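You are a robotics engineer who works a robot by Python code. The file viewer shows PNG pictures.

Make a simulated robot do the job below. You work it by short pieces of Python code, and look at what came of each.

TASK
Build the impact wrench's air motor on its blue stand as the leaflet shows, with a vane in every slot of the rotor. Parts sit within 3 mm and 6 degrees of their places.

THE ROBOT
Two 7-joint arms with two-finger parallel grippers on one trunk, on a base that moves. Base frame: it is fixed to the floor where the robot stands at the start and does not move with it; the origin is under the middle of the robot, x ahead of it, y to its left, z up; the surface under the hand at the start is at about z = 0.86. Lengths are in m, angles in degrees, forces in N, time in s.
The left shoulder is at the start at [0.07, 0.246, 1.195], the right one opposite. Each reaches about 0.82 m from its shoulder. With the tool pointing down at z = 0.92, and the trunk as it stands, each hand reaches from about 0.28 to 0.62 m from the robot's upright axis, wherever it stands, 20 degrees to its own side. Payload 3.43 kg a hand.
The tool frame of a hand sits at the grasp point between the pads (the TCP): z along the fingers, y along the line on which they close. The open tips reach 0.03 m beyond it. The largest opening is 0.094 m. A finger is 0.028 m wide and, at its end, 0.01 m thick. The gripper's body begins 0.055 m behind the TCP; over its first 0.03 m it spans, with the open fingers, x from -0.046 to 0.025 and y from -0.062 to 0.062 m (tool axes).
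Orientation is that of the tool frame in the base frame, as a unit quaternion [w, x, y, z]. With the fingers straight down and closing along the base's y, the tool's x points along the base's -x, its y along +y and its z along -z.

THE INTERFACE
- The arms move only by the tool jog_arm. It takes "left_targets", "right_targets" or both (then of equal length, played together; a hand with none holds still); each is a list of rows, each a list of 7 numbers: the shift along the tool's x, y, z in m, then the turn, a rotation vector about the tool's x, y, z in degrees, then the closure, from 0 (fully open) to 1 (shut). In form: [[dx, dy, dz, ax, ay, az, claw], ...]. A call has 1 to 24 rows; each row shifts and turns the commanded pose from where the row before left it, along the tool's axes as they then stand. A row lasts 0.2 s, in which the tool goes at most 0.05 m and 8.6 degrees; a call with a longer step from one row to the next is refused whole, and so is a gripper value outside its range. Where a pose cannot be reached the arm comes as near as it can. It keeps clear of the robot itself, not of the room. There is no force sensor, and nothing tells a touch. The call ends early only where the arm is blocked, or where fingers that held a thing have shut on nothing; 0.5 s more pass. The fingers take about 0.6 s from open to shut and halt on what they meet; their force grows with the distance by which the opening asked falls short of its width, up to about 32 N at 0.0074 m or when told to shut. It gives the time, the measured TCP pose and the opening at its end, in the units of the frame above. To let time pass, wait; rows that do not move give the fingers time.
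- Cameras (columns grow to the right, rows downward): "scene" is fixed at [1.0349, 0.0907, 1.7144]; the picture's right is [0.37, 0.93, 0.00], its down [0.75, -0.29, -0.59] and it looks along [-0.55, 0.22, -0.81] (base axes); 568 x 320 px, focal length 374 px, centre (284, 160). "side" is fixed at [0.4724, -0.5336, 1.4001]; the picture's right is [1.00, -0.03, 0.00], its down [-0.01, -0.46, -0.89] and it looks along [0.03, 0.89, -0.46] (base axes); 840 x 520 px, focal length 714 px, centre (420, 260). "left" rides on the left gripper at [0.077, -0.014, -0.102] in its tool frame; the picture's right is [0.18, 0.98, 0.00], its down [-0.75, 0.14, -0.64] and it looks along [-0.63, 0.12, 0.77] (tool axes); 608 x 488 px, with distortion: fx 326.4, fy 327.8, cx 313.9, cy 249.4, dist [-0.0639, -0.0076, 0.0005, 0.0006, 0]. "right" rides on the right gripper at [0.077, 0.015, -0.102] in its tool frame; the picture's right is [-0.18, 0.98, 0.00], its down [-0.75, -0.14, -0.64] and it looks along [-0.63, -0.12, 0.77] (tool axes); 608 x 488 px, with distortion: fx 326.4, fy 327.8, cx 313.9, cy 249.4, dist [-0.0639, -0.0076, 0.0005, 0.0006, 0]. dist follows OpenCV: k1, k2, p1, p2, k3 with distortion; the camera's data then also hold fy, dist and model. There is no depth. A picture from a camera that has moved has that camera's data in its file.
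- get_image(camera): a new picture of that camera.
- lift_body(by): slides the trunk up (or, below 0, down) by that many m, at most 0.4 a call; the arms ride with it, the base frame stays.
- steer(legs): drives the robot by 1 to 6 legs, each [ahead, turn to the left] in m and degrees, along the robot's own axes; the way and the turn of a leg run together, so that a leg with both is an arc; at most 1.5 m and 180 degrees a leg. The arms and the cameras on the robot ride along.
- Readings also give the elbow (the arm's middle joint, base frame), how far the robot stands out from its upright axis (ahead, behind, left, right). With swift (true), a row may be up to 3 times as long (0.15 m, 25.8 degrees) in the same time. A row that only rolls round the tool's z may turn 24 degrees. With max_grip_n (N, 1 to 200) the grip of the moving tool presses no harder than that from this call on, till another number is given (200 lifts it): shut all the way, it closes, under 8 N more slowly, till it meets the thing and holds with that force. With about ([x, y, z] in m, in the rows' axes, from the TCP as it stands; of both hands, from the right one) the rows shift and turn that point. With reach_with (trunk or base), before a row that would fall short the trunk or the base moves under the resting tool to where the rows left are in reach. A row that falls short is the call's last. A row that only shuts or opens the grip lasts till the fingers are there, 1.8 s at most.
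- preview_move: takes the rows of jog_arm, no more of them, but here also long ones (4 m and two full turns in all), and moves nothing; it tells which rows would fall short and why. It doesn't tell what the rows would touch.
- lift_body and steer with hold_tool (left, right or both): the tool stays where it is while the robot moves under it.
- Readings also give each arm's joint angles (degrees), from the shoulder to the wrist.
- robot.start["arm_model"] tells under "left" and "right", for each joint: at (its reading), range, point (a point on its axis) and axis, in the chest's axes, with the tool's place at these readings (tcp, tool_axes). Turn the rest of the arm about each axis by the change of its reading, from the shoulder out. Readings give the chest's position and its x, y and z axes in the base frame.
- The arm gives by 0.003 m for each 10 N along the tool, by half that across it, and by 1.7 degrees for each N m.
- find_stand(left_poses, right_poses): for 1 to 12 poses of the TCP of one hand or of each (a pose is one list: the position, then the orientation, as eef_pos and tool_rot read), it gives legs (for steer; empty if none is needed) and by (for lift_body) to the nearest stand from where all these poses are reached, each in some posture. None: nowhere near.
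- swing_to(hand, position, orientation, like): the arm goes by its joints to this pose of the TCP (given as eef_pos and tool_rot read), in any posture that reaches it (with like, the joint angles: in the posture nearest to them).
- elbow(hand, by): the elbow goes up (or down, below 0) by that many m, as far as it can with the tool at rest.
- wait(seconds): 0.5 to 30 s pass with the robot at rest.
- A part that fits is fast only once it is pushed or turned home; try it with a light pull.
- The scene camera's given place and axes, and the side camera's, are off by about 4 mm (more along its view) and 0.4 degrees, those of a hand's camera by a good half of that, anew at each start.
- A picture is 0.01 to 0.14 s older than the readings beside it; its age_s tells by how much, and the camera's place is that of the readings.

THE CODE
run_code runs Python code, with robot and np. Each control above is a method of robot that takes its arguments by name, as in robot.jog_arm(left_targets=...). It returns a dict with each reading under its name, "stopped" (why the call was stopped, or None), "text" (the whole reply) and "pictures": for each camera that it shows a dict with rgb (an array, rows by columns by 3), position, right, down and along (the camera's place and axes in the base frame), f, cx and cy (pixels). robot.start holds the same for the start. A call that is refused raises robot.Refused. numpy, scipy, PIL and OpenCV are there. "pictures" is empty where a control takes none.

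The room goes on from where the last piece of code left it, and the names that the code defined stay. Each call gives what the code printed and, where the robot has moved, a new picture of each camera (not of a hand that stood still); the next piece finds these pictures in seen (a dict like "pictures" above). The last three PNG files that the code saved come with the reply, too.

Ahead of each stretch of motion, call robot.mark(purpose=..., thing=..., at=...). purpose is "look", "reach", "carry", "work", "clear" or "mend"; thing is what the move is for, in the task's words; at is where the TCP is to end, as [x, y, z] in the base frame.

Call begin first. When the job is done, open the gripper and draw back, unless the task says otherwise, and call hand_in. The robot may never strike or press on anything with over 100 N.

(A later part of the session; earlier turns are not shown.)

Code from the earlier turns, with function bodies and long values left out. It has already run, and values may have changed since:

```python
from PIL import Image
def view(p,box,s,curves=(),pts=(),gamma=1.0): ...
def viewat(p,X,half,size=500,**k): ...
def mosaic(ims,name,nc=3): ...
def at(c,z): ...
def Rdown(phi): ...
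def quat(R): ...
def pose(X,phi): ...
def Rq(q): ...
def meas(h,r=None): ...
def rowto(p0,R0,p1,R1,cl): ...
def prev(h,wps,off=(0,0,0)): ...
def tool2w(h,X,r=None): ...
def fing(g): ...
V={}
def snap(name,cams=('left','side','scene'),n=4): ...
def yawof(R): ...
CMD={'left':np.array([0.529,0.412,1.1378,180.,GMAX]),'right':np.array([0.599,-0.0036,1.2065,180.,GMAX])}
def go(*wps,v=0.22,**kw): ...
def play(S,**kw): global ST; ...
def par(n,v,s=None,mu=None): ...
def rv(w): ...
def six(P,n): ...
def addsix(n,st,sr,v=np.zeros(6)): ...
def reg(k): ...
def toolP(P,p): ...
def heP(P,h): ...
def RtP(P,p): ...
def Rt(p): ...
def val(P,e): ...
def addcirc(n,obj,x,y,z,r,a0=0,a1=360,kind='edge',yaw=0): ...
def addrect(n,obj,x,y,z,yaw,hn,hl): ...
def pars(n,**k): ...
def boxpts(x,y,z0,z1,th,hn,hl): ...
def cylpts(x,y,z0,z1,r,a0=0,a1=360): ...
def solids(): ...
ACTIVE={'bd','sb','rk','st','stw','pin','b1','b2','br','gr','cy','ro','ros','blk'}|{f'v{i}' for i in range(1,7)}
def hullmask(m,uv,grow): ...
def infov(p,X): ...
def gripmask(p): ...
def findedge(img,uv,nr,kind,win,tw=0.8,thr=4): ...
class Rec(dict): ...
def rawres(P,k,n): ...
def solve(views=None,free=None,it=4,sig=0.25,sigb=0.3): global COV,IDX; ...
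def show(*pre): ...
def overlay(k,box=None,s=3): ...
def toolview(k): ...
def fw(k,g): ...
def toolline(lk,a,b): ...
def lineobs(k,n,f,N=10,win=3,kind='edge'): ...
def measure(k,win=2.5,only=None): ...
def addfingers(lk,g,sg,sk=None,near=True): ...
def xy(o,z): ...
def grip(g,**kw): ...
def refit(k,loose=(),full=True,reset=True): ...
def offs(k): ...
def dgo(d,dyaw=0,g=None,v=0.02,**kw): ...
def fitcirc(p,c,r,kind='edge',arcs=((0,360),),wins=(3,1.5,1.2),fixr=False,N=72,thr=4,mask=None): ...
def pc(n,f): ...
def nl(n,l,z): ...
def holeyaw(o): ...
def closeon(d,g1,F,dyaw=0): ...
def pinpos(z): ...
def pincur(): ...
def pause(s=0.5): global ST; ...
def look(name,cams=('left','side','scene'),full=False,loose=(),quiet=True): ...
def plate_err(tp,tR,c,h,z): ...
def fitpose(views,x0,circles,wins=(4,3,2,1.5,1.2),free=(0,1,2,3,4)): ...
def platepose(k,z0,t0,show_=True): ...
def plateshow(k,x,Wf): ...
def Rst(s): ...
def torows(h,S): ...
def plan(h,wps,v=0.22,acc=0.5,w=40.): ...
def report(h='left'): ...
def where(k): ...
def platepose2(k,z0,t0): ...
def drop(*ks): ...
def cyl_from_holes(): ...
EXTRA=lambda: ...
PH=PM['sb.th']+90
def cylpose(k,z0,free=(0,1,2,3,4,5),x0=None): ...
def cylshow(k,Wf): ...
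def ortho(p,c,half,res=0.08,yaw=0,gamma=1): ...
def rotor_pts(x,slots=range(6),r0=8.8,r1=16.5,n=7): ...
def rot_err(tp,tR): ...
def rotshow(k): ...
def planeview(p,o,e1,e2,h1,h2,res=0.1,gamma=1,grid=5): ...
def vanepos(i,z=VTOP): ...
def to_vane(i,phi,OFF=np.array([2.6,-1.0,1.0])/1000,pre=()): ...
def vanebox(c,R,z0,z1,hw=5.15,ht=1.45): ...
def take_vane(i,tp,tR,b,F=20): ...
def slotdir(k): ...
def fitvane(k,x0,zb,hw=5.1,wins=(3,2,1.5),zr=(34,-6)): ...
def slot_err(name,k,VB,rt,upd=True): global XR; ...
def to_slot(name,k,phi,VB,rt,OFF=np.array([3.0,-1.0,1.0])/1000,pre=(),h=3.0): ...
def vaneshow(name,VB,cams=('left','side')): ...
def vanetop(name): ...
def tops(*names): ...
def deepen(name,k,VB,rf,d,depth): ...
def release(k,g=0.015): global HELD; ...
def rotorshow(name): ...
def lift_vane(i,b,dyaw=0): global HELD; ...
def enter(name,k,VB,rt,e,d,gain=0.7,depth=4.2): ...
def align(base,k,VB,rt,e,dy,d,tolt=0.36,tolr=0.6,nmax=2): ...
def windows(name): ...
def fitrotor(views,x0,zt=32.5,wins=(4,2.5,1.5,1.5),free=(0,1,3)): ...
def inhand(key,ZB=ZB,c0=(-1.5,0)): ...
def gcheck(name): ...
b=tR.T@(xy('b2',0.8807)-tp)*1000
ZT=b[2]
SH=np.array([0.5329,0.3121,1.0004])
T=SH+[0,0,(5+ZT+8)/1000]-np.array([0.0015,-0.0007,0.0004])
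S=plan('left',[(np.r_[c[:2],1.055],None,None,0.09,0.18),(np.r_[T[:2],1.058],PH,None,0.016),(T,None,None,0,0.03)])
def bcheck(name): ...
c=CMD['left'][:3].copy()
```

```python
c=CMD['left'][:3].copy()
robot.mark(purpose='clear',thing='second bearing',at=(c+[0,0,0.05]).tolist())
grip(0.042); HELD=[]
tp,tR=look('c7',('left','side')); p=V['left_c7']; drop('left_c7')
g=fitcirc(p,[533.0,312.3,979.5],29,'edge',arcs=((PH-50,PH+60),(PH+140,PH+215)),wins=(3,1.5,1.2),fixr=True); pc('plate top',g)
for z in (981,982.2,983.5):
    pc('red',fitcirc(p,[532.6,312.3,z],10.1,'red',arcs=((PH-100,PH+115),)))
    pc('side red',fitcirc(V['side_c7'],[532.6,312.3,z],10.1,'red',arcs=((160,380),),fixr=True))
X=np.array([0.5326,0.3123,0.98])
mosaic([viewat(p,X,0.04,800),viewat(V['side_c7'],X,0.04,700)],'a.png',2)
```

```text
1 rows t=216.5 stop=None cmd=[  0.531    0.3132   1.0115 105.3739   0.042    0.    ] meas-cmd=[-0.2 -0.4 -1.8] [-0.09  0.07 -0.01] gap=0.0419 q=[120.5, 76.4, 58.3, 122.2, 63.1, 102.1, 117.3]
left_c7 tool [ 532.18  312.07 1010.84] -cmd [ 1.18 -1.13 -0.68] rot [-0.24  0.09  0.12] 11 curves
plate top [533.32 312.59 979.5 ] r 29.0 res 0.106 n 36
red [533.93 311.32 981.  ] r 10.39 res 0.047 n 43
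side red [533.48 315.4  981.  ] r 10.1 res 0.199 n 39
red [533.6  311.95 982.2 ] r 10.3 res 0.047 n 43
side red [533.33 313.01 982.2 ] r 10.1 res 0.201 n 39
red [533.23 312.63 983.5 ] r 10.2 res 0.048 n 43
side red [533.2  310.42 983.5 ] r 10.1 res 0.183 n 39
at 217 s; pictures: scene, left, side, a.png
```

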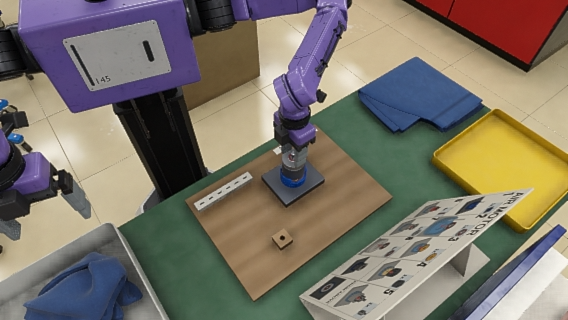

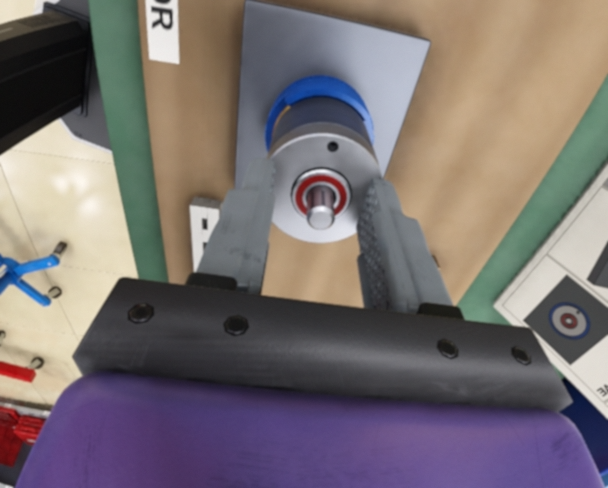

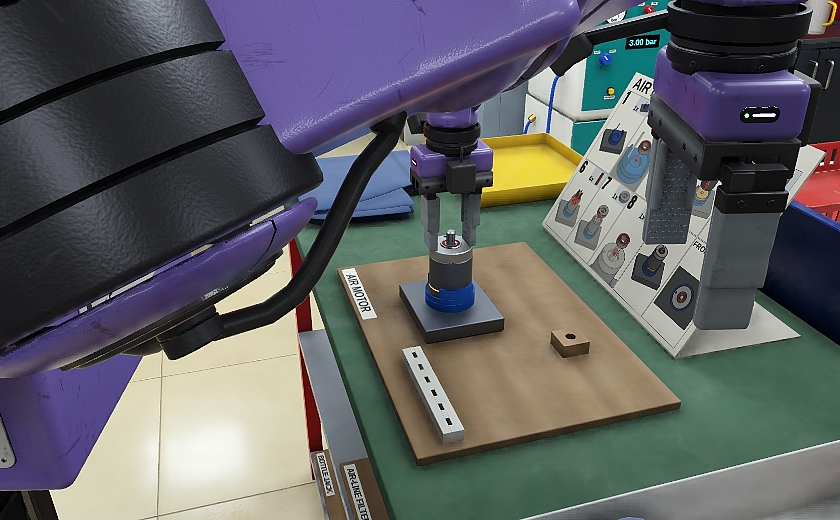

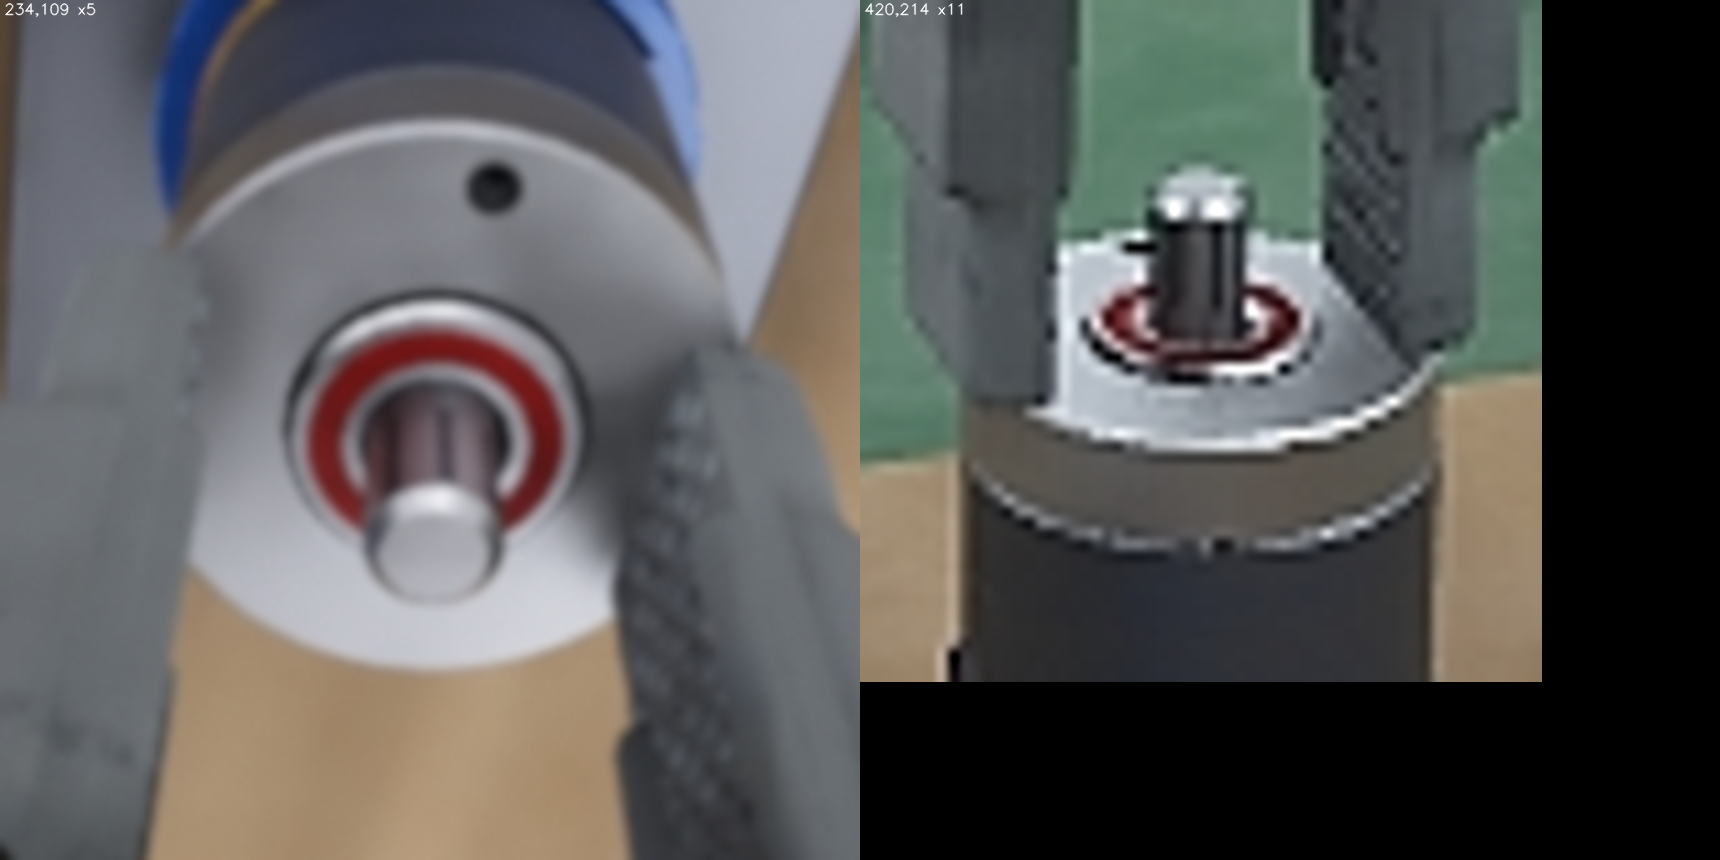

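```python
c=CMD['left'][:3].copy()
E=np.array([0.50,0.31,1.16])
robot.mark(purpose='clear',thing='air motor',at=E.tolist())
go((c+[0,0,0.04],None,0.055,0.015,0.07),(E,None,0.094),v=0.18)
tp,tR=look('e1'); p=V['left_e1']; ps=V['side_e1']; pn=V['scene_e1']
def tri(views,c,r,kind,arcs,fixr=True):
    A=[];y=[]
    for p,a in zip(views,arcs):
        R_,t_=Rt(p); f=fitcirc(p,c,r,kind,arcs=a,wins=(2,1.5,1.2),fixr=fixr); s=(t_[:2]*1000-f['c'][:2])/(t_[2]*1000-c[2])
        A+=[[1,0,-s[0]],[0,1,-s[1]]]; y+=list(f['c'][:2])
    return np.round(np.linalg.lstsq(np.array(A),np.array(y),rcond=None)[0]+[0,0,c[2]],2)
print('plate rim',tri([p,ps],[533.2,312.4,979.5],29,'edge',[((0,360),),((130,400),)]))
print('bearing seal',tri([p,ps],[533.2,312.4,982.5],10.1,'red',[((PH-110,PH+110),),((150,390),)]))
h=fitcirc(p,[527,335.6,980.15],2.2,wins=(2,1.5,1.2)); pc('hole',h)
x,_,r_=fitpose([p,ps],[533.2,312.4,979.5,0,0,0],[[((0,0,0),29,'edge',((0,360),))],[((0,0,0),29,'edge',((130,400),))]],wins=(2,1.5,1.2)); print('plate pose',np.round(x,2),r_)
x,_,r_=fitpose([p,ps,V['left_c7']],[533.2,312.4,982.5,0,0,0],[[((0,0,0),10.1,'red',((PH-110,PH+110),))],[((0,0,0),10.1,'red',((150,390),))],[((0,0,0),10.2,'red',((PH-100,PH+115),))]],wins=(2,1.5,1.2)); print('bearing pose',np.round(x,2),r_)
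print('stand',xy('st',0)*1000)
X=np.array([0.533,0.3123,0.955])
mosaic([viewat(p,X,0.06,600),viewat(ps,X,0.06,600),viewat(pn,X,0.06,600),view(p,(440,200,608,368),4)],'a.png',2)
```

```text
7 rows t=218.5 stop=None cmd=[  0.5      0.31     1.16   105.3739   0.094    0.    ] meas-cmd=[ 2.3 -0.7 -0.9] [-0.18  0.14  0.06] gap=0.0941 q=[139.6, 75.8, 64.5, 121.1, 64.7, 130.4, 103.6]
left_e1 tool [ 502.18  309.07 1159.96] -cmd [ 2.18 -0.93 -0.04] rot [-0.2   0.21  0.1 ] 16 curves
plate rim [533.18 312.23 979.79]
bearing seal [533.27 311.99 982.98]
hole [526.94 335.41 980.15] r 2.13 res 0.064 n 60
plate pose [533.27 312.27 979.86   0.76   0.13   0.  ] 0.23733809872729072
bearing pose [533.52 311.9  982.48  -3.41   0.84   0.  ] 0.09110219595628757
stand [533.0446 312.5156   0.    ]
at 219 s; pictures: scene, left, side, a.png
```

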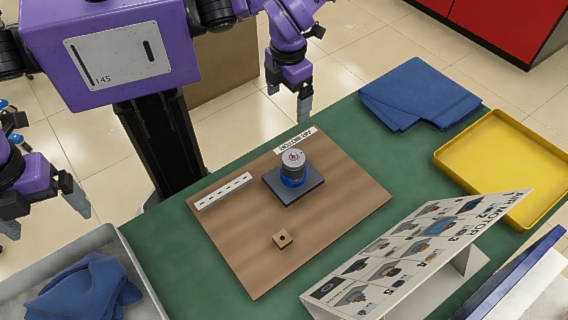

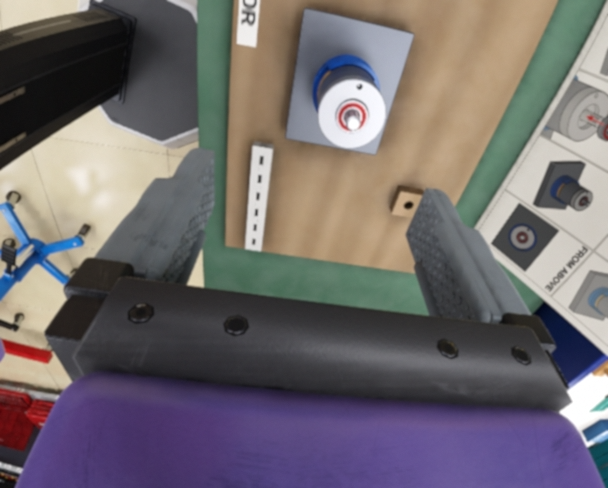

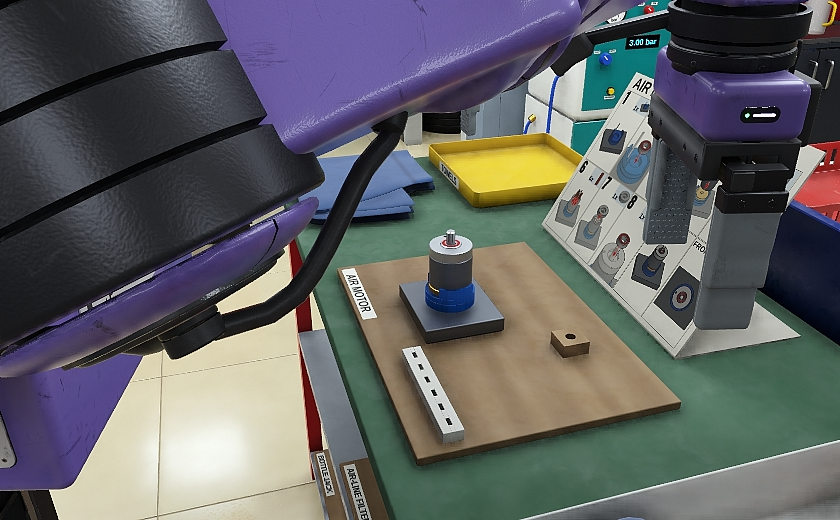

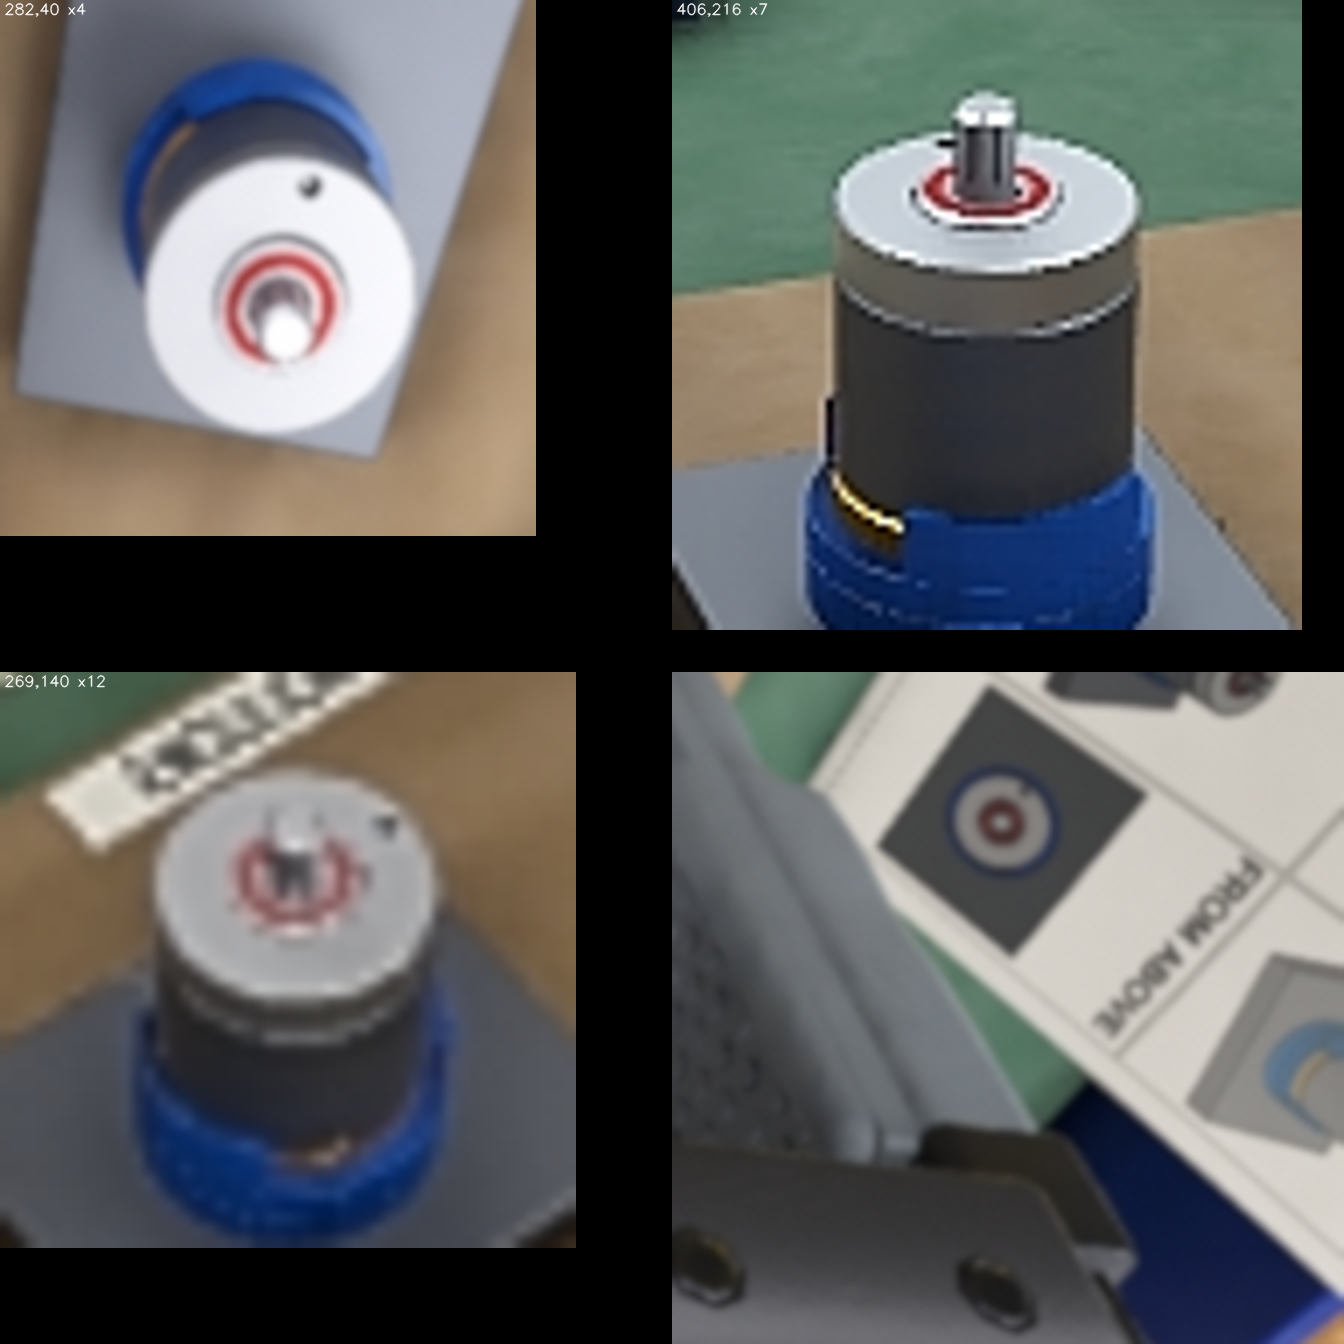

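```python
for key,c0,arc in [('left_c2',[629.5,118.5,880.7],(PH-135,PH+150)),('left_c7',[533.4,312.2,982.6],(PH-135,PH+150)),('left_c7',[533.4,312.2,982.6],(PH-100,PH+115))]:
    x,_,r_=fitpose([V[key]],c0+[0,0,0],[[((0,0,0),10.17,'red',(arc,))]],wins=(2,1.5,1.2)); print(key,np.round(x,2),round(r_,3))
for key,c0 in [('side_e1',[533.4,312.2,982.6]),('side_g8',[629.5,118.5,880.7])]:
    x,_,r_=fitpose([V[key]],c0+[0,0,0],[[((0,0,0),10.1,'red',((130,410),))]],wins=(2,1.5,1.2),free=(0,2,3,4)); print(key,np.round(x,2),round(r_,3))
s0=robot.start['pictures']['scene']['rgb']; s1=pn['rgb']
Image.fromarray(np.vstack([s0,s1])).resize((1136,1280),Image.BICUBIC).save('a.png')
```

```text
left_c2 [629.53 118.45 880.62  -0.57   0.97   0.  ] 0.022
left_c7 [533.14 312.79 983.87  -0.72   0.64   0.  ] 0.054
left_c7 [533.09 312.88 984.02  -0.43   0.68   0.  ] 0.046
side_e1 [533.28 312.2  982.49  -2.44   0.95   0.  ] 0.17
side_g8 [629.62 118.5  880.43  -0.35   0.42   0.  ] 0.109
at 219 s; pictures: a.png
```

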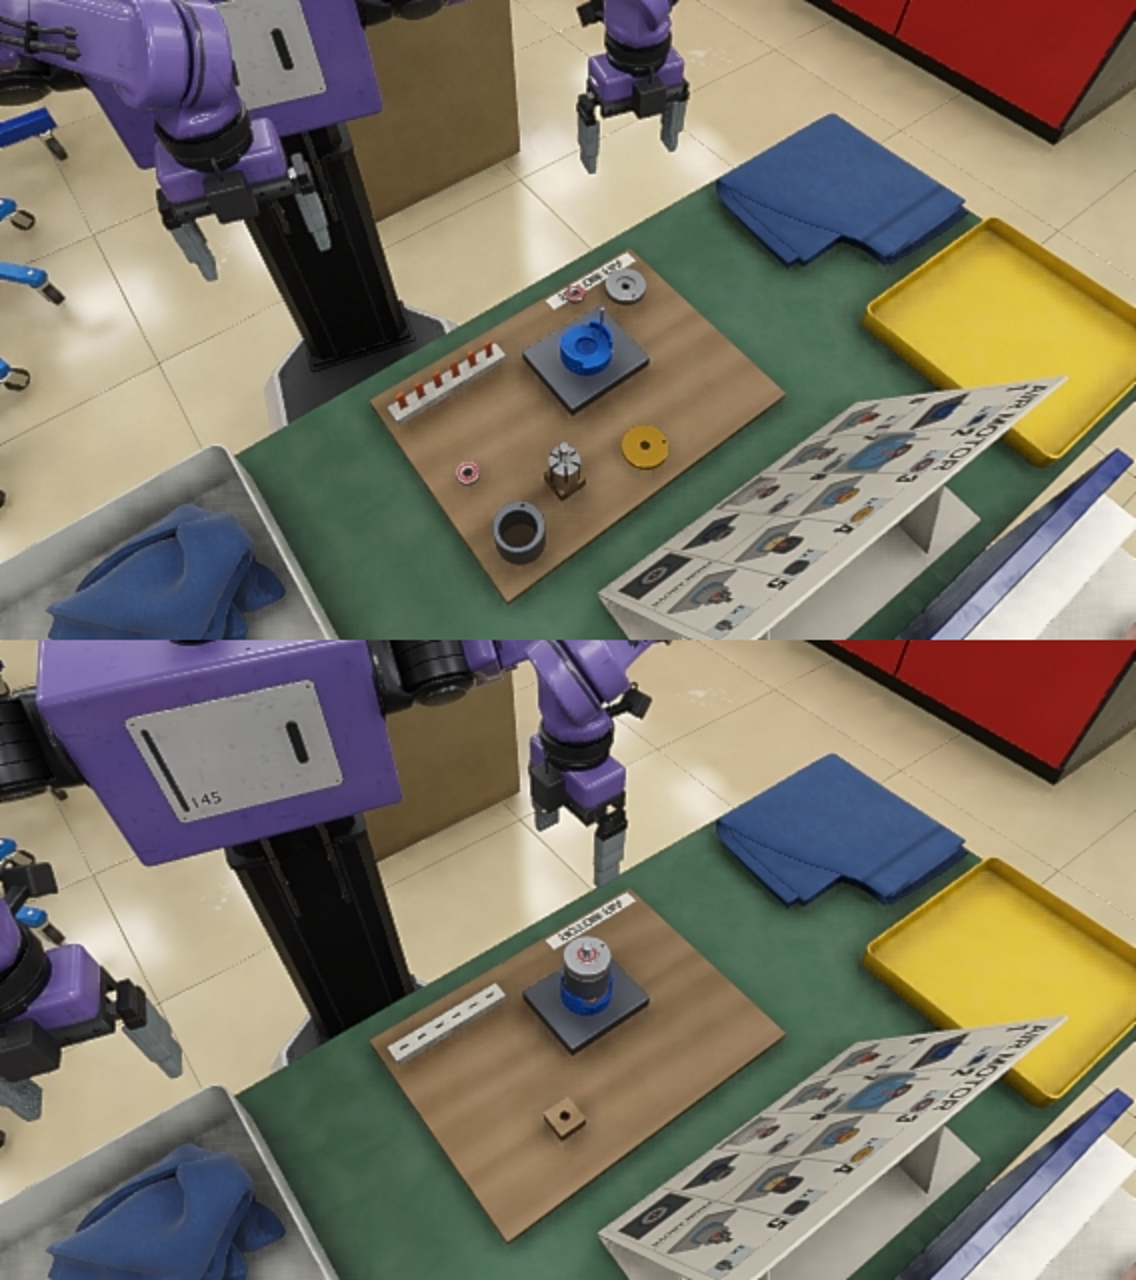

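Request:
hand_in()

```text
Handed in.
```

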